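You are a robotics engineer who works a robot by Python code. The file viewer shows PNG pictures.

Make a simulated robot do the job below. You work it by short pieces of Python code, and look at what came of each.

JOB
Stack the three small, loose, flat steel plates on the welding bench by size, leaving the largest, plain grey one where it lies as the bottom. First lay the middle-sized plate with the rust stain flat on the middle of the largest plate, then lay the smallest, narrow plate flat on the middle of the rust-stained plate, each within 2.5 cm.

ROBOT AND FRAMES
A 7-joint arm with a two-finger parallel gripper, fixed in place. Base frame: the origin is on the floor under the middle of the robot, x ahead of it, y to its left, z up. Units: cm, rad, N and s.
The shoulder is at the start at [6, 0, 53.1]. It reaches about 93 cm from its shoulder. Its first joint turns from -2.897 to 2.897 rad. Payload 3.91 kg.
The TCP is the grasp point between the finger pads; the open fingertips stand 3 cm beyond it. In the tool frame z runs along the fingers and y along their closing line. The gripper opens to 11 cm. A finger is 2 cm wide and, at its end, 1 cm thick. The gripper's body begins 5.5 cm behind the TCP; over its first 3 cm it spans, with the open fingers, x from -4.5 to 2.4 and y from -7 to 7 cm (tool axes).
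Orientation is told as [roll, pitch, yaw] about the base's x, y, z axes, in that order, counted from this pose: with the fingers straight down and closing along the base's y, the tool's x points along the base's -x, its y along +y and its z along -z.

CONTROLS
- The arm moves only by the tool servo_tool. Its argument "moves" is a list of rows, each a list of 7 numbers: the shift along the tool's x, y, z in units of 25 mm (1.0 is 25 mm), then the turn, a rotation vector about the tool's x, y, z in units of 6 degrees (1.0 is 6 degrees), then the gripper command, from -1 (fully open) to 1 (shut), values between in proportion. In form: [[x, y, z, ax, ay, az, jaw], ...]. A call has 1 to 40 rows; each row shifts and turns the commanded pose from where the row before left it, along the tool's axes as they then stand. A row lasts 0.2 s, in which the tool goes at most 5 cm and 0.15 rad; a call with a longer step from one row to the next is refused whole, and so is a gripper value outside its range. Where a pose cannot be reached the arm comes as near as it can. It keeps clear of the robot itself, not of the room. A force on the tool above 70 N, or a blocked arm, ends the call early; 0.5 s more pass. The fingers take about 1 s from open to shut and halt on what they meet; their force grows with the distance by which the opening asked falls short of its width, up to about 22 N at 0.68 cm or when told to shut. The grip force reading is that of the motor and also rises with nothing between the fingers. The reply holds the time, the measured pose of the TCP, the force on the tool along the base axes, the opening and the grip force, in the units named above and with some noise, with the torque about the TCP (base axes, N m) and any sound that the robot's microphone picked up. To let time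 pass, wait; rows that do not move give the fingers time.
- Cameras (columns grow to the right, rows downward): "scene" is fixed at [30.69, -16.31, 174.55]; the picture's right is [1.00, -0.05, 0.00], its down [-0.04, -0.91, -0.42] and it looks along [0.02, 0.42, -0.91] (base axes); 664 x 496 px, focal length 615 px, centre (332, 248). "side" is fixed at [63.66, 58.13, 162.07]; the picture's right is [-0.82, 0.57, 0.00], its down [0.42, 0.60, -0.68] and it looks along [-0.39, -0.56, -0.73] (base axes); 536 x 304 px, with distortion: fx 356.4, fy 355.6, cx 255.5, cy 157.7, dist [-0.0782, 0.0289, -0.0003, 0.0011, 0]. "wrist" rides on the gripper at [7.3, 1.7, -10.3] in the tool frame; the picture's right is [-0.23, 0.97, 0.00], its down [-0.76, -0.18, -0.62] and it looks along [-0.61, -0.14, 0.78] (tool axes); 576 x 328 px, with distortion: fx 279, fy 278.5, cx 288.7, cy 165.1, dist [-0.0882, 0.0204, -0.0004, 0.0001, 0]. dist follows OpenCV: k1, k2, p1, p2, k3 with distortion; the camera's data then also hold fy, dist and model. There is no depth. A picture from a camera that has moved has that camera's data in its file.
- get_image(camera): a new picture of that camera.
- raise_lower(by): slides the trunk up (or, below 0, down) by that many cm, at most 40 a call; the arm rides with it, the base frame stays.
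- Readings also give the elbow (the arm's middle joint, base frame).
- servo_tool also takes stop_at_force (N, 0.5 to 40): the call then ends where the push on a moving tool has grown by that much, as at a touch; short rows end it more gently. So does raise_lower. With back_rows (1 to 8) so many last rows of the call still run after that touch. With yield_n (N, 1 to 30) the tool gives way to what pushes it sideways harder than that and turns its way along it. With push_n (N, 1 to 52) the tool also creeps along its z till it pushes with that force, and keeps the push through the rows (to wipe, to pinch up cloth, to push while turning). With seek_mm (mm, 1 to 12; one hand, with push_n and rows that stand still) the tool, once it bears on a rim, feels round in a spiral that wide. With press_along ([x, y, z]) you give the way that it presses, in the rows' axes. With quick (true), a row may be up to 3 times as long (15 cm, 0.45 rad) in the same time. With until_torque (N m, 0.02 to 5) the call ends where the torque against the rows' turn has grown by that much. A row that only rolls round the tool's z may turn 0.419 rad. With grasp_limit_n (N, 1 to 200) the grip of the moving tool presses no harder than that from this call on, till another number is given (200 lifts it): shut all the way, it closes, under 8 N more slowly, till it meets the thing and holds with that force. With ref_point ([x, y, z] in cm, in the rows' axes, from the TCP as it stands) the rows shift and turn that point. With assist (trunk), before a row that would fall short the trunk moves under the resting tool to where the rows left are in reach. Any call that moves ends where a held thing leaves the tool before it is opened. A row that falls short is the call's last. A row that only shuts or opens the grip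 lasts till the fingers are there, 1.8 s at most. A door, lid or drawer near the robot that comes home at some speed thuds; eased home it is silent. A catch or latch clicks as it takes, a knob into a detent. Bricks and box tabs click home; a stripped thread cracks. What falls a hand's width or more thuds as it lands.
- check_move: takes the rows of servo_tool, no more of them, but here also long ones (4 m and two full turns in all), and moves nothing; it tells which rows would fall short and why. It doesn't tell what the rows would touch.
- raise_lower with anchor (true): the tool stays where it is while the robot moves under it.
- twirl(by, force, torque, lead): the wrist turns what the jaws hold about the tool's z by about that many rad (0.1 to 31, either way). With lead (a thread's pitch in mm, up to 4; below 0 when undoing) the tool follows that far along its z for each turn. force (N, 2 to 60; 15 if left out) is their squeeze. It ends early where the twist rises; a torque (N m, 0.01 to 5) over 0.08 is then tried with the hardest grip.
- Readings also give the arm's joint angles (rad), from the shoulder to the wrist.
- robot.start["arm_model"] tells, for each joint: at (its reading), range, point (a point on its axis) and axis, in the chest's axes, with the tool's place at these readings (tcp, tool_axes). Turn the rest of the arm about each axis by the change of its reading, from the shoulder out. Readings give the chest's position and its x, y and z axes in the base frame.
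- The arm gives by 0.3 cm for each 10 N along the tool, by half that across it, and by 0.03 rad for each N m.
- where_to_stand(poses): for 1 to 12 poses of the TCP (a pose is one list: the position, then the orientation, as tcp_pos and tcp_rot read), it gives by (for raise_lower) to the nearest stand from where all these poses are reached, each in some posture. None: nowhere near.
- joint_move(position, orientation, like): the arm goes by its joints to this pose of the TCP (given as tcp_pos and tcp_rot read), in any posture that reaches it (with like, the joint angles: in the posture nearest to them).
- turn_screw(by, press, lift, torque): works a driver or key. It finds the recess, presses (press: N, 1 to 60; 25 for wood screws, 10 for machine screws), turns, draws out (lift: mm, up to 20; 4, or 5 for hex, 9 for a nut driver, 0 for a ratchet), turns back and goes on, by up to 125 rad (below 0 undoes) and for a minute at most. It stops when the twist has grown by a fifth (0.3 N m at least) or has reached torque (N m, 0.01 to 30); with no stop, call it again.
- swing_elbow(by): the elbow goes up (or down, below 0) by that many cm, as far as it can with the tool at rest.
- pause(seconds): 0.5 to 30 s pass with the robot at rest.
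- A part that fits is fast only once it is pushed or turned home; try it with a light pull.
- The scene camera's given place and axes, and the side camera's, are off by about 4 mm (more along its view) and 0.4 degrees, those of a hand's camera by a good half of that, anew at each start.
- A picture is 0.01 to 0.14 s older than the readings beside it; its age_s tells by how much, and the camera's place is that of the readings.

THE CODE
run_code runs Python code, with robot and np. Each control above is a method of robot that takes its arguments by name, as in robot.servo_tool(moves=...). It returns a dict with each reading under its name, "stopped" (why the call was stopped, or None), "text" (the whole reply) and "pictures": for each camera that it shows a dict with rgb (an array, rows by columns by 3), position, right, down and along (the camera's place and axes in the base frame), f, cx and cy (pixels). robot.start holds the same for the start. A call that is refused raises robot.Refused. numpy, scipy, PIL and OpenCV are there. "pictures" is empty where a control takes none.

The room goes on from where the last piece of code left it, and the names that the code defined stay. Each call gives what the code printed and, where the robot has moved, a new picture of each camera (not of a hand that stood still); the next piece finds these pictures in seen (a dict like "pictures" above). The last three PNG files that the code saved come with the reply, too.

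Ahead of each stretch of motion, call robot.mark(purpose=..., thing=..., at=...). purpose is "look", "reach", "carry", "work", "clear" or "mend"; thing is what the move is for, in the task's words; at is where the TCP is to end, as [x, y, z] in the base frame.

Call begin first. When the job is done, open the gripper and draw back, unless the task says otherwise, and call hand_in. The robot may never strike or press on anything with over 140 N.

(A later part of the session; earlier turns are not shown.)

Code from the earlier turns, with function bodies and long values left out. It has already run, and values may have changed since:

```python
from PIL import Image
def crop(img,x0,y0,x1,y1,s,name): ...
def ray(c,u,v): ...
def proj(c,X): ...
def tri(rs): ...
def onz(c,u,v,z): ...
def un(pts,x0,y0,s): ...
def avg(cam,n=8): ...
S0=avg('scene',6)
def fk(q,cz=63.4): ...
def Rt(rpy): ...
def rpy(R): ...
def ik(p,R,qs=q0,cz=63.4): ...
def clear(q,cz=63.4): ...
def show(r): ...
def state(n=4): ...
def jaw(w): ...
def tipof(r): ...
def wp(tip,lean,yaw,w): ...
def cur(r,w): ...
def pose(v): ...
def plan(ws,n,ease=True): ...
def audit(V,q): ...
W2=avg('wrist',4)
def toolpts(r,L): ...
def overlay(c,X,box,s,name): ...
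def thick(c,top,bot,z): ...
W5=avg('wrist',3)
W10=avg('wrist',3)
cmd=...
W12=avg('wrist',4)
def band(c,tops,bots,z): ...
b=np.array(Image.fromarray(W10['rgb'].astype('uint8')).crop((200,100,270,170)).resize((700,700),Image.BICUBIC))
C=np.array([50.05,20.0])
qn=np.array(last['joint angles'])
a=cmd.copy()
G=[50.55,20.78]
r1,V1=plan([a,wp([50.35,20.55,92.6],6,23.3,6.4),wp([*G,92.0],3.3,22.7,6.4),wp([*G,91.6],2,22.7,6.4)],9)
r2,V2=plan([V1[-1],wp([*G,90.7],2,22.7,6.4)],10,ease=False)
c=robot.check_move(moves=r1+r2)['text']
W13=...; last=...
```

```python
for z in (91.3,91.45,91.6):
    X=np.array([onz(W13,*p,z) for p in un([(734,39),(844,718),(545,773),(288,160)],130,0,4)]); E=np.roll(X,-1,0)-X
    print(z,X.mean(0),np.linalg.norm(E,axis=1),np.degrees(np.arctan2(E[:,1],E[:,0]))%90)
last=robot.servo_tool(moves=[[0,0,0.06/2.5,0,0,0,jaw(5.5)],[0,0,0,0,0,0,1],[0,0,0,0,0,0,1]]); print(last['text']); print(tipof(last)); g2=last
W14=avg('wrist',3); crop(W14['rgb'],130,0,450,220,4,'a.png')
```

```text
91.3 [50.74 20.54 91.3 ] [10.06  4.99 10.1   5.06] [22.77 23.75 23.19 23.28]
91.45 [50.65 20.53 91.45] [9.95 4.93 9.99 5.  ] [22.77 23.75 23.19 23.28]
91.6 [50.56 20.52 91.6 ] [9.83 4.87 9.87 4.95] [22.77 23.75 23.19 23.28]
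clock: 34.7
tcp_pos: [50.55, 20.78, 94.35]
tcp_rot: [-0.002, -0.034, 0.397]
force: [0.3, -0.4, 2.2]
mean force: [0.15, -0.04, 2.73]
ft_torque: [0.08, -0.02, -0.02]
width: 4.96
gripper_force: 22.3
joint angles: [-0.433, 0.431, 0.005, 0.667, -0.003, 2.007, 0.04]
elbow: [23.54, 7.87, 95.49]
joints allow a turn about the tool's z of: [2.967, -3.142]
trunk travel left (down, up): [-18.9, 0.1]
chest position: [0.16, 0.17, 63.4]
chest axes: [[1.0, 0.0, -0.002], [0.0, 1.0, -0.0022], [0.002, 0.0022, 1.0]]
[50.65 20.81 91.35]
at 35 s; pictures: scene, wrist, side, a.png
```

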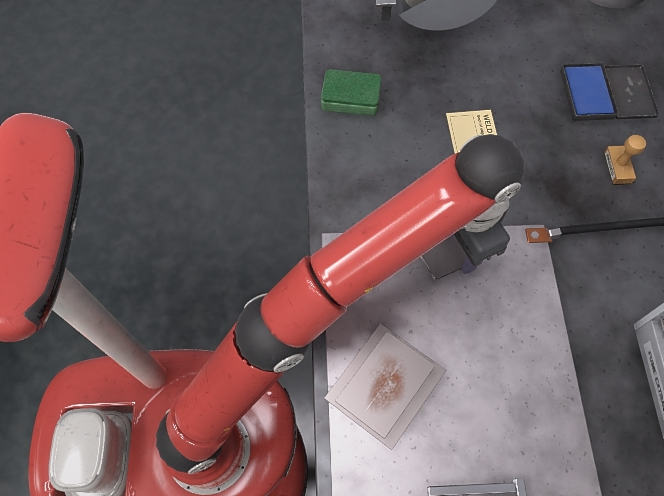

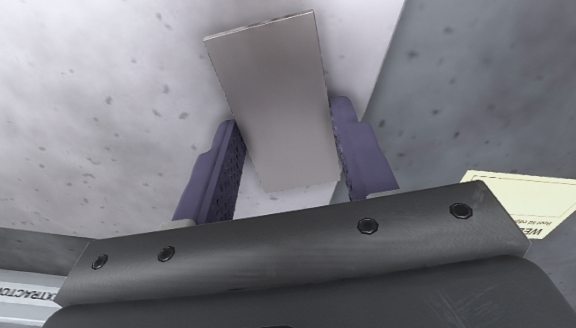

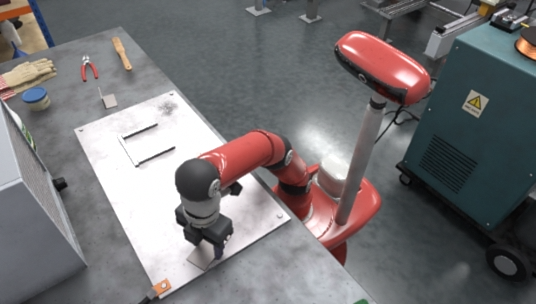

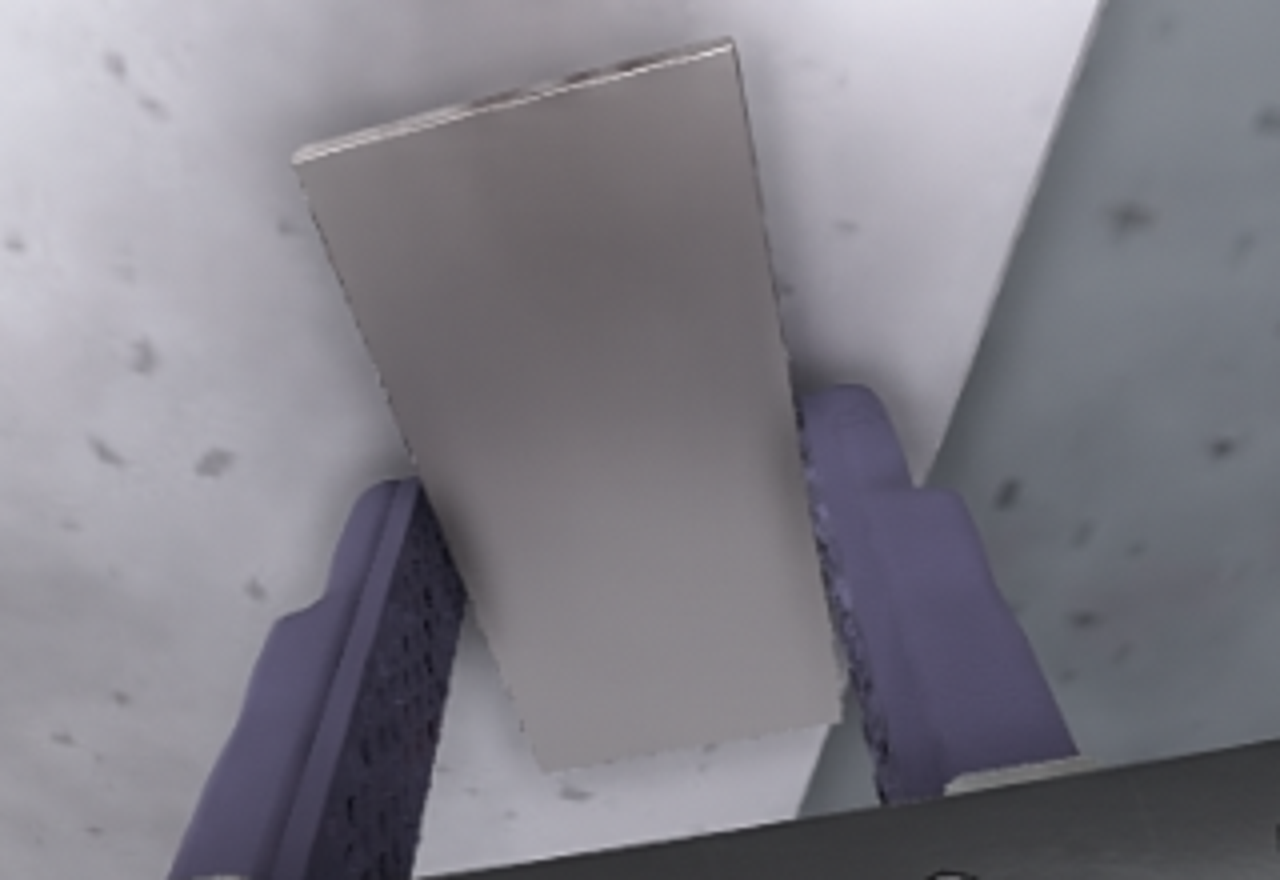

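```python
LEAN=1.95
a=wp(tipof(last)-[0,0,0.07],LEAN,22.75,0)
rows,V=plan([a,wp([50.2,20.55,91.65],LEAN,22.75,0),wp([48.2,17.7,92.0],LEAN,25,0)],7)
audit(V[1::2],last['joint angles'])
c=robot.check_move(moves=rows)['text']; print(c)
if c.startswith('every row'):
    robot.mark(purpose='carry',thing='smallest, narrow plate',at=[38.3,1.6,95.5])
    last=robot.servo_tool(moves=rows); print(last['text']); print(tipof(last)); cmd=V[-1].copy()
    W15=avg('wrist',1); crop(W15['rgb'],130,0,450,220,4,'a.png')
```

```text
[50.36 20.66 91.55] [ 0.   -1.95 22.75] e 0.14 cl 6.8 [-0.44  0.43 -0.    0.67  0.    2.01  0.04]
[49.48 19.88 91.84] [ 0.   -1.95 22.99] e 0.00 cl 8.0 [-0.43  0.39 -0.    0.71  0.    2.    0.03]
[48.62 18.66 91.98] [ 0.   -1.95 24.01] e 0.00 cl 9.4 [-0.41  0.34 -0.    0.79  0.    1.97 -0.01]
[48.2 17.7 92. ] [ 0.   -1.95 25.  ] e 0.00 cl 10.2 [-0.4   0.31 -0.01  0.84  0.    1.96 -0.04]
every row is in reach
clock: 36.6
tcp_pos: [48.02, 17.69, 94.85]
tcp_rot: [0.003, -0.035, 0.436]
force: [0.2, -1.0, -1.6]
ft_torque: [0.02, 0.01, 0.02]
width: 4.96
gripper_force: 21.9
joint angles: [-0.389, 0.297, 0.003, 0.857, 0.003, 1.951, -0.042]
elbow: [19.47, 5.56, 98.1]
joints allow a turn about the tool's z of: [3.142, -3.142]
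trunk travel left (down, up): [-18.9, 0.1]
chest position: [0.16, 0.16, 63.4]
chest axes: [[1.0, 0.0, -0.0019], [0.0, 1.0, -0.0021], [0.0019, 0.0021, 1.0]]
[48.11 17.74 91.85]
at 37 s; pictures: scene, wrist, side, a.png
```

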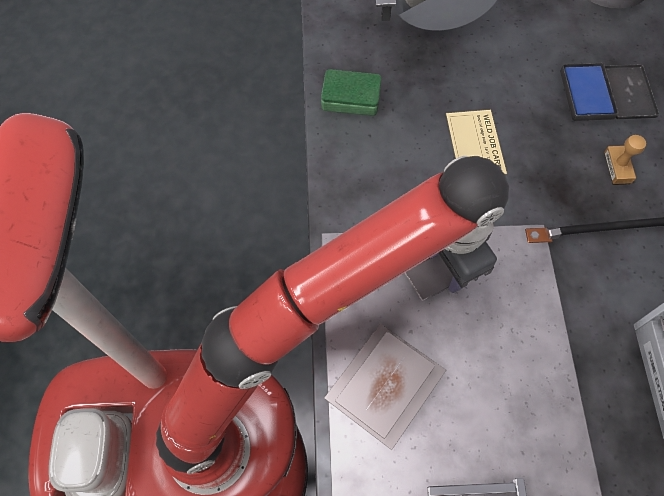

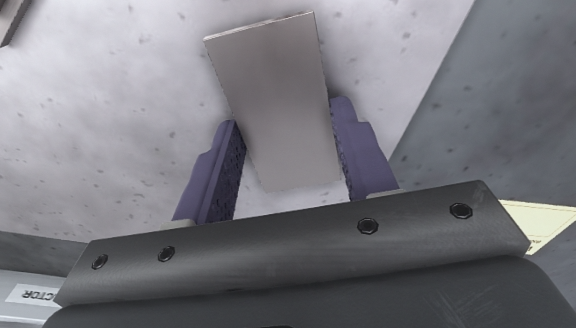

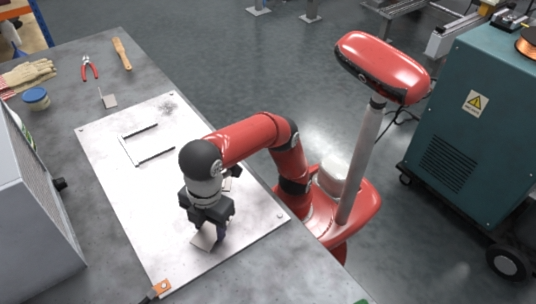

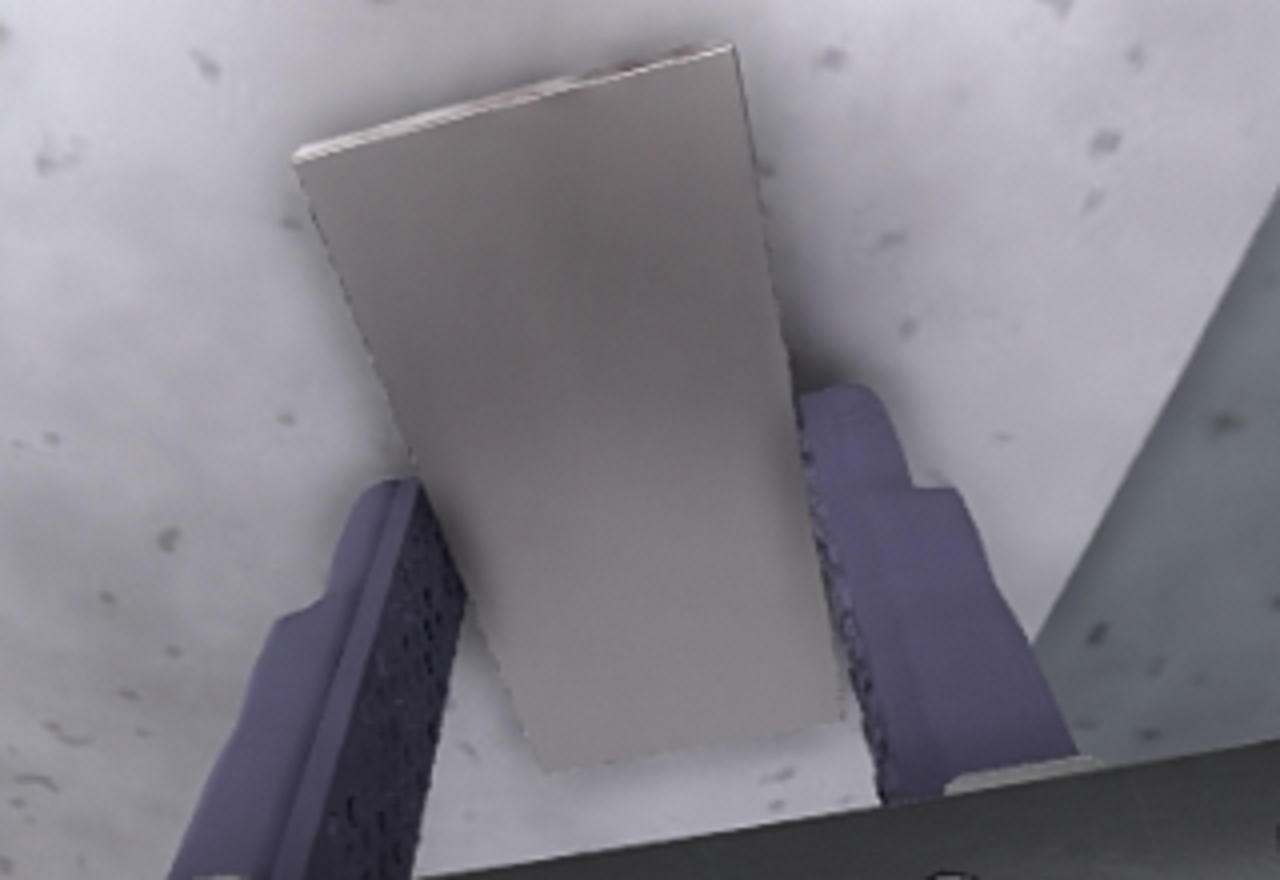

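```python
G=[38.42,1.8]
rows,V=plan([cmd,wp([46.6,15.0,93.1],LEAN,29.5,0),wp([44.3,11.3,93.65],LEAN,36,0),wp([39.8,4.0,93.6],LEAN,48,0),wp([*G,93.1],LEAN,50.4,0)],16)
audit(V[::2],last['joint angles'])
c=robot.check_move(moves=rows)['text']; print(c)
if c.startswith('every row'):
    last=robot.servo_tool(moves=rows); print(last['text']); print(tipof(last)); cmd=V[-1].copy()
    if last['stopped'] is None and last['gripper_force']>15 and last['width']>4.8:
        r2,V2=plan([cmd,wp([*G,92.0],LEAN,50.4,0)],12,ease=False)
        last=robot.servo_tool(moves=r2,stop_at_force=3); print(last['text']); print(tipof(last))
    W16=avg('wrist',1); crop(W16['rgb'],100,0,450,220,4,'a.png')
```

```text
[48.2 17.7 92. ] [ 0.   -1.95 25.  ] e 0.00 cl 10.2 [-0.39  0.31  0.    0.84  0.    1.96 -0.04]
[47.56 16.61 92.54] [ 0.   -1.95 26.8 ] e 0.00 cl 11.0 [-0.38  0.28  0.    0.86  0.    1.96 -0.09]
[46.48 14.8  93.15] [ 0.   -1.95 29.85] e 0.00 cl 12.2 [-0.35  0.24  0.    0.91  0.01  1.96 -0.17]
[45.04 12.49 93.57] [ 0.   -1.95 33.93] e 0.00 cl 13.8 [-0.31  0.17 -0.01  0.98  0.01  1.96 -0.29]
[43.45  9.92 93.65] [ 0.   -1.95 38.41] e 0.00 cl 15.3 [-0.27  0.11 -0.03  1.07  0.02  1.94 -0.42]
[41.86  7.33 93.64] [ 0.   -1.95 42.96] e 0.00 cl 16.5 [-0.24  0.04 -0.05  1.14  0.02  1.93 -0.56]
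[40.39  4.95 93.61] [ 0.   -1.95 46.72] e 0.00 cl 17.4 [-0.21 -0.01 -0.08  1.2   0.02  1.92 -0.68]
[39.18  3.01 93.45] [ 0.   -1.95 49.16] e 0.00 cl 18.1 [-0.19 -0.05 -0.11  1.25  0.02  1.92 -0.77]
[38.42  1.8  93.1 ] [ 0.   -1.95 50.4 ] e 0.00 cl 18.4 [-0.18 -0.08 -0.13  1.29  0.02  1.9  -0.82]
every row is in reach
clock: 40.2
tcp_pos: [38.34, 1.86, 95.95]
tcp_rot: [0.006, -0.033, 0.875]
force: [0.5, -0.3, -1.8]
ft_torque: [0.04, 0.0, -0.01]
width: 4.96
gripper_force: 22.0
joint angles: [-0.154, -0.08, -0.106, 1.297, 0.021, 1.904, -0.82]
elbow: [6.83, -0.04, 101.2]
joints allow a turn about the tool's z of: [3.84, -2.094]
trunk travel left (down, up): [-18.9, 0.1]
chest position: [0.06, 0.14, 63.35]
chest axes: [[1.0, 0.0, -0.001], [0.0, 1.0, -0.0011], [0.001, 0.0011, 1.0]]
[38.39  1.95 92.95]
clock: 42.3
tcp_pos: [38.32, 1.85, 95.31]
tcp_rot: [0.006, -0.033, 0.875]
force: [-0.9, -0.1, -0.3]
ft_torque: [-0.01, 0.01, 0.04]
width: 4.96
gripper_force: 22.6
joint angles: [-0.154, -0.087, -0.105, 1.321, 0.021, 1.887, -0.82]
elbow: [6.61, -0.27, 100.98]
joints allow a turn about the tool's z of: [3.84, -2.094]
trunk travel left (down, up): [-18.9, 0.1]
chest position: [0.06, 0.14, 63.35]
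chest axes: [[1.0, 0.0, -0.0009], [0.0, 1.0, -0.0011], [0.0009, 0.0011, 1.0]]
stopped in row 8: the force on the tool changed by as much as was asked; the commanded pose now lies on the row's line, as far along as the tool got
[38.37  1.94 92.31]
at 42 s; pictures: scene, wrist, side, a.png
```

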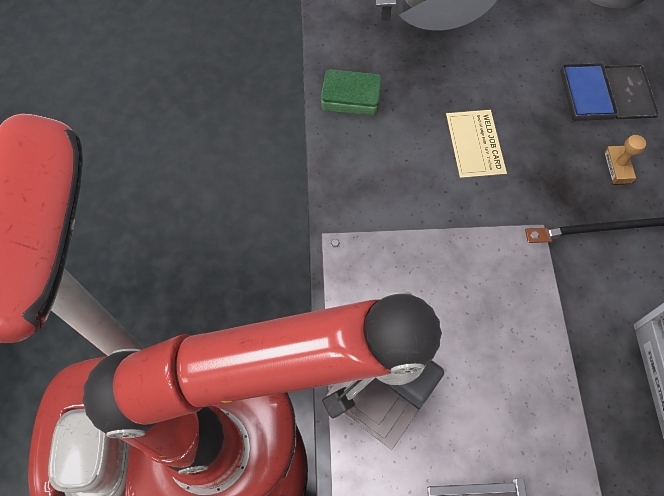

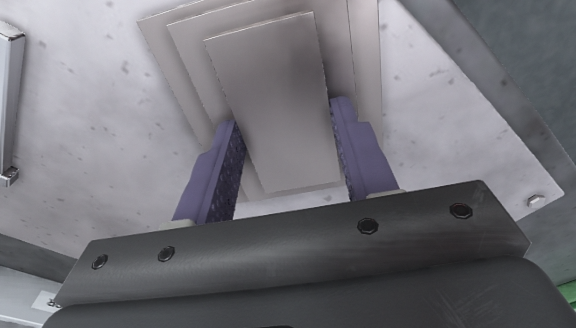

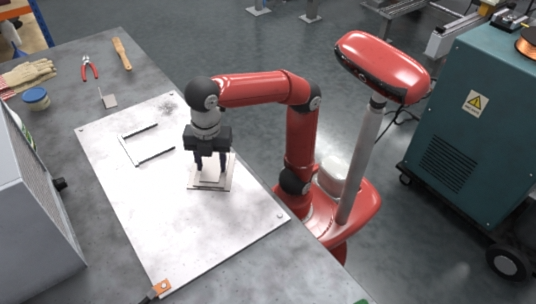

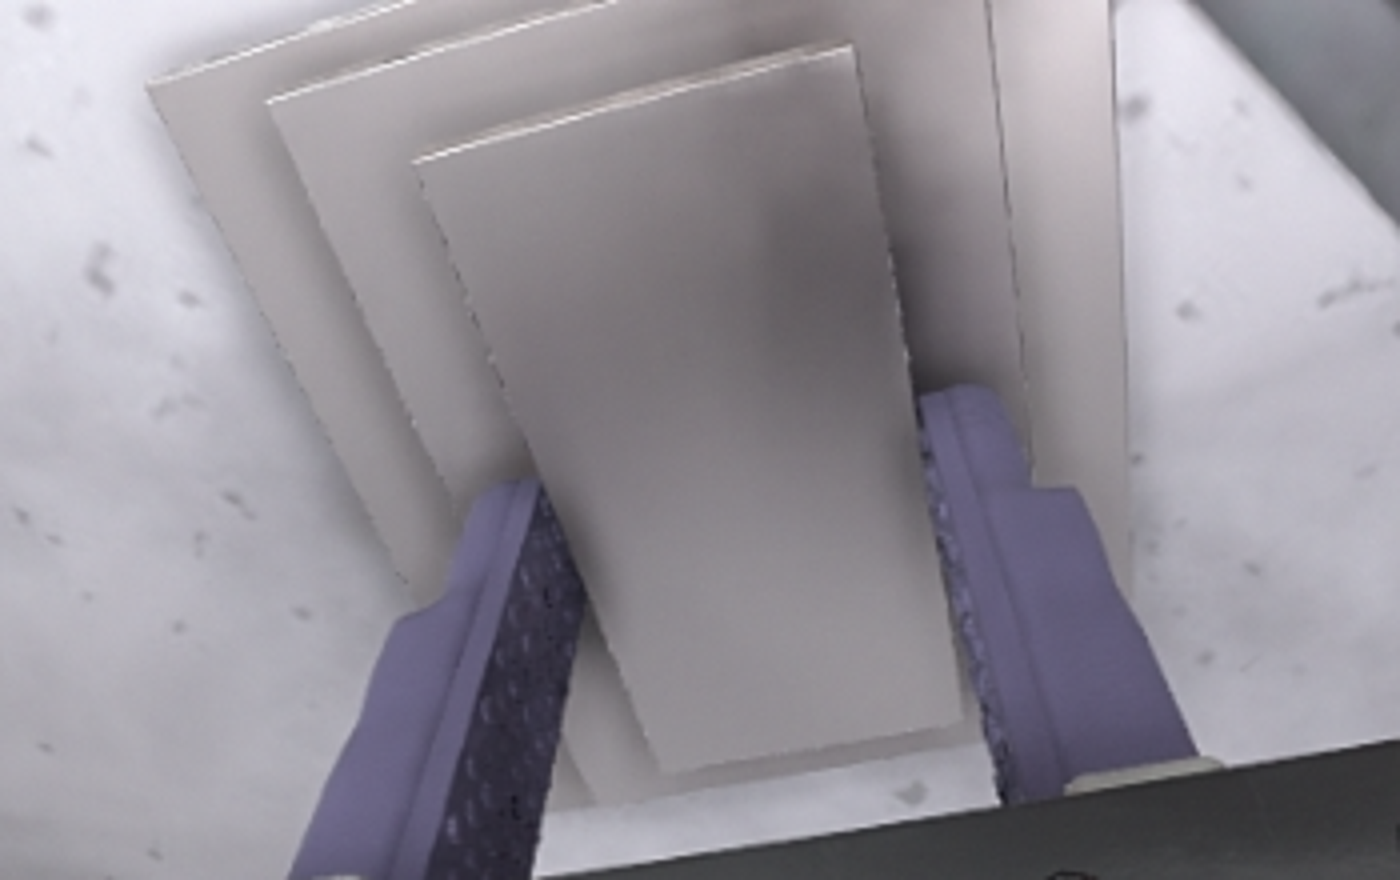

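```python
a=cur(last,6.5); T=tipof(last)
rows,V=plan([a,wp(T+[0,0.05,1.6],2.5,50.1,6.6),wp([36.8,4.8,97],10,48,8.5),wp([30,17,101],20,42,11)],13)
audit(V[1::2],last['joint angles'])
c=robot.check_move(moves=rows)['text']; print(c)
if c.startswith('every row'):
    robot.mark(purpose='clear',thing='smallest, narrow plate',at=[float(x) for x in pose(V[-1])[0]])
    last=robot.servo_tool(moves=[[0,0,0,0,0,0,jaw(6.5)]]); print(last['width'],last['force'])
    if last['width']>5.8:
        last=robot.servo_tool(moves=rows); print(last['text'])
        S9=avg('scene',4); D9=avg('side',4)
        crop(S9['rgb'],310,310,470,460,6,'a.png'); crop(D9['rgb'],175,140,250,205,12,'b.png')
        Image.fromarray(np.clip(np.abs(S9['rgb']-S0['rgb'])*3,0,255).astype('uint8')).save('c.png')
```

```text
[38.37  1.95 93.23] [ 0.11 -2.14 50.12] e 0.00 cl 18.4 [-0.15 -0.08 -0.1   1.29  0.02  1.91 -0.82]
[37.99  2.71 95.4 ] [ 0.   -5.1  49.53] e 0.00 cl 19.5 [-0.15 -0.08 -0.1   1.22  0.06  1.94 -0.79]
[36.52  5.3  97.31] [  0.   -10.76  47.68] e 0.00 cl 21.3 [-0.17 -0.13 -0.08  1.22  0.12  1.91 -0.69]
[34.81  8.36 98.94] [  0.   -14.78  45.93] e 0.00 cl 22.9 [-0.19 -0.18 -0.02  1.22  0.16  1.89 -0.57]
[ 32.91  11.78 100.2 ] [  0.   -17.91  44.23] e 0.00 cl 22.9 [-0.21 -0.22  0.06  1.22  0.17  1.86 -0.43]
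[ 31.15  14.94 100.84] [  0.   -19.55  42.83] e 0.00 cl 22.9 [-0.23 -0.24  0.14  1.22  0.16  1.84 -0.31]
[ 30.  17. 101.] [  0. -20.  42.] e 0.00 cl 22.9 [-0.24 -0.24  0.2   1.21  0.15  1.83 -0.23]
every row is in reach
6.45 [-0.8, 0.6, -0.2]
clock: 46.0
tcp_pos: [29.07, 16.15, 104.05]
tcp_rot: [-0.002, -0.354, 0.741]
force: [0.0, -0.3, -0.8]
ft_torque: [0.03, -0.02, -0.02]
width: 10.76
gripper_force: 0.1
joint angles: [-0.244, -0.253, 0.188, 1.218, 0.155, 1.827, -0.241]
elbow: [0.41, -0.44, 100.83]
joints allow a turn about the tool's z of: [3.491, -2.967]
trunk travel left (down, up): [-18.9, 0.1]
chest position: [-0.06, 0.11, 63.32]
chest axes: [[1.0, 0.0, 0.0], [0.0, 1.0, -0.0015], [0.0, 0.0015, 1.0]]
at 46 s; pictures: scene, wrist, side, a.png, b.png, c.png
```

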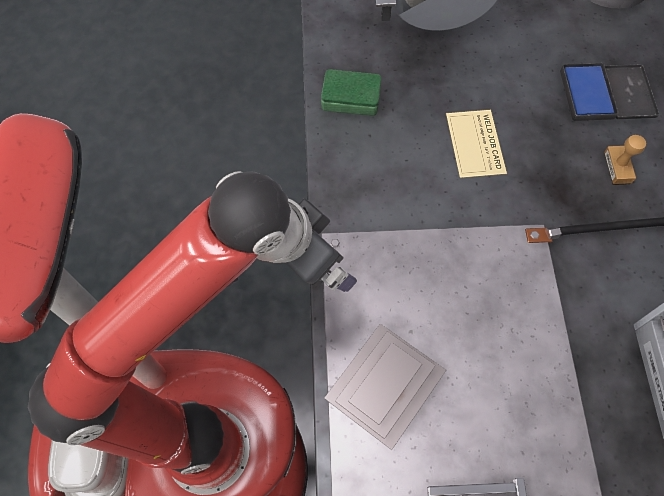

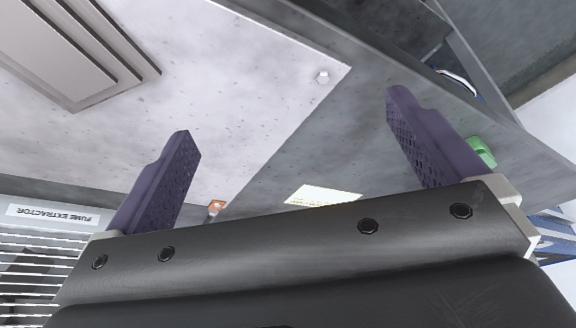

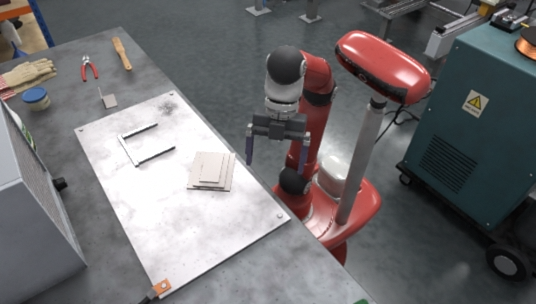

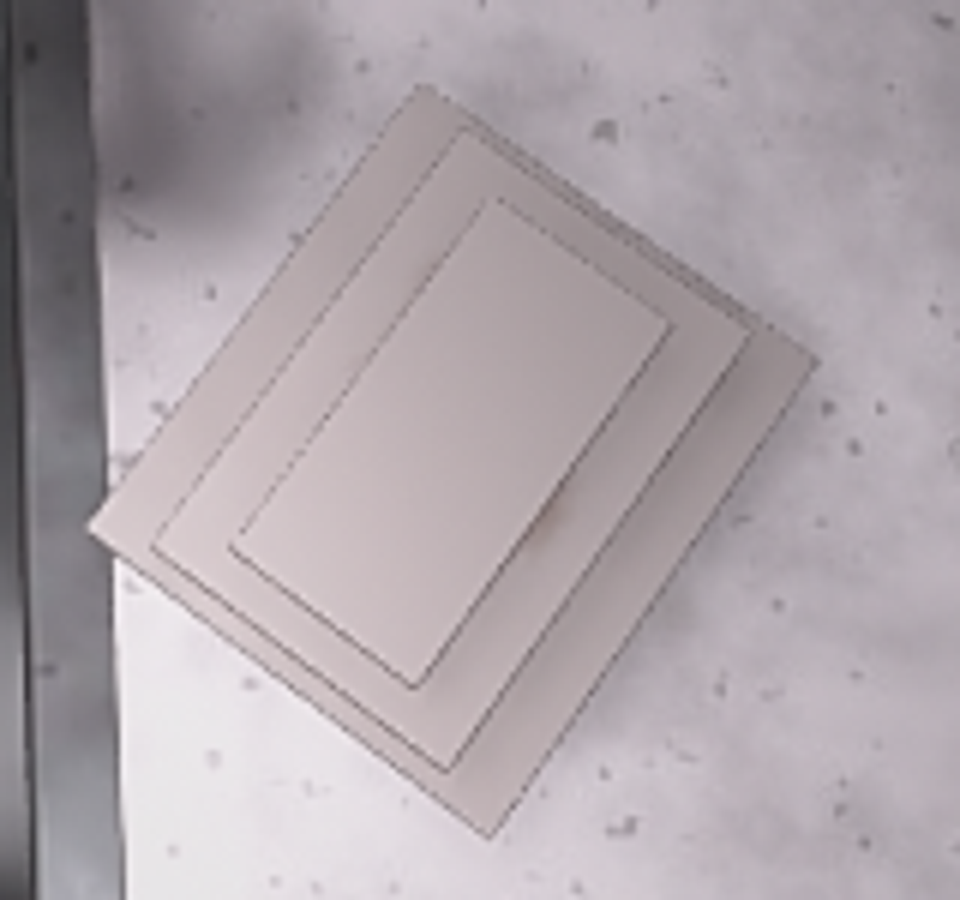

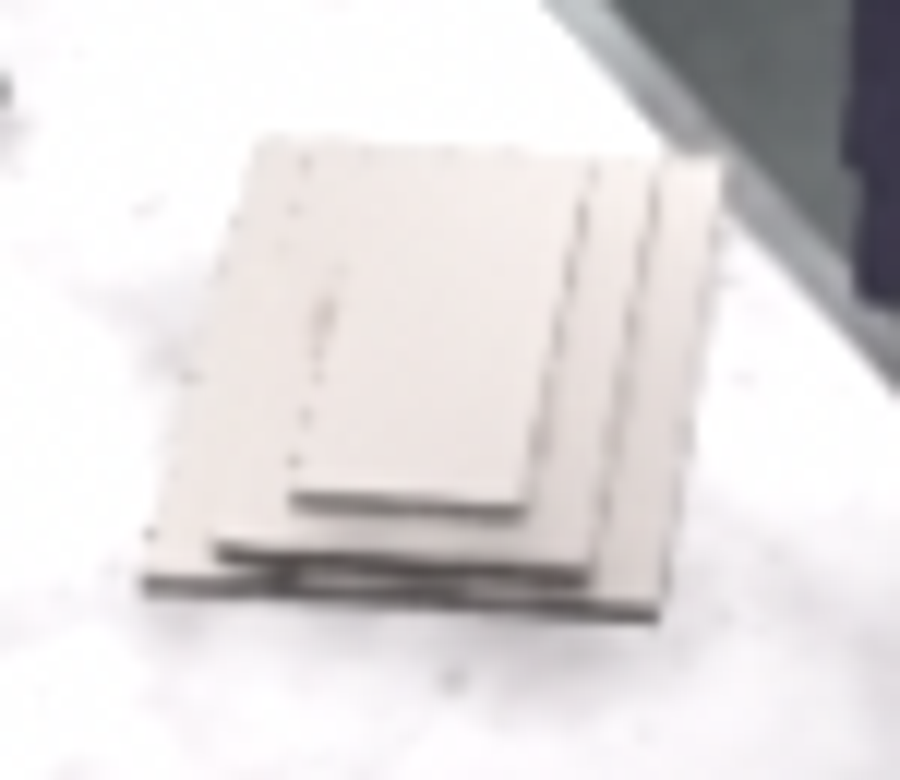

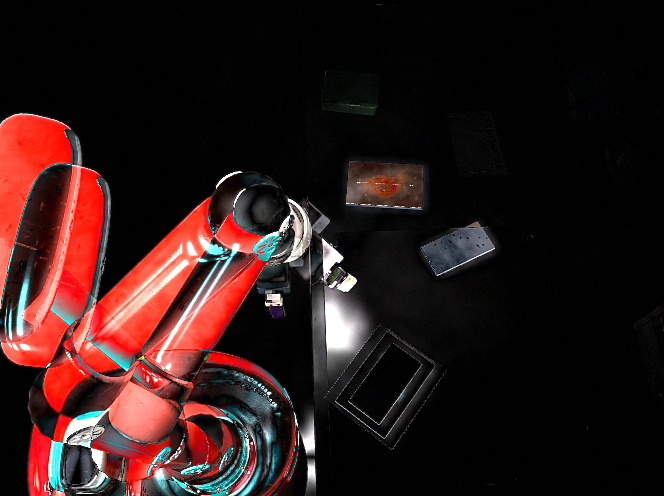

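```python
cs={}
for k,z,pp in [('large',91.7,[(422,83),(821,360),(490,839),(88,526)]),('rust',92.25,[(464,127),(753,330),(447,772),(150,545)]),('small',92.65,[(492,193),(675,322),(414,688),(229,546)])]:
    cs[k]=np.mean([onz(S9,*p,z) for p in un(pp,310,310,6)],0)[:2]
print(cs,np.linalg.norm(cs['large']-[38.78,1.68]),np.linalg.norm(cs['rust']-cs['large']),np.linalg.norm(cs['small']-cs['rust']))
```

```text
{'large': array([38.76,  1.66]), 'rust': array([38.7 ,  1.69]), 'small': array([38.64,  1.69])} 0.030829405420934257 0.06419433575667761 0.054576755529608674
at 46 s; pictures: none, as the robot has not moved
```

Request:
hand_in()

```text
Handed in.
```

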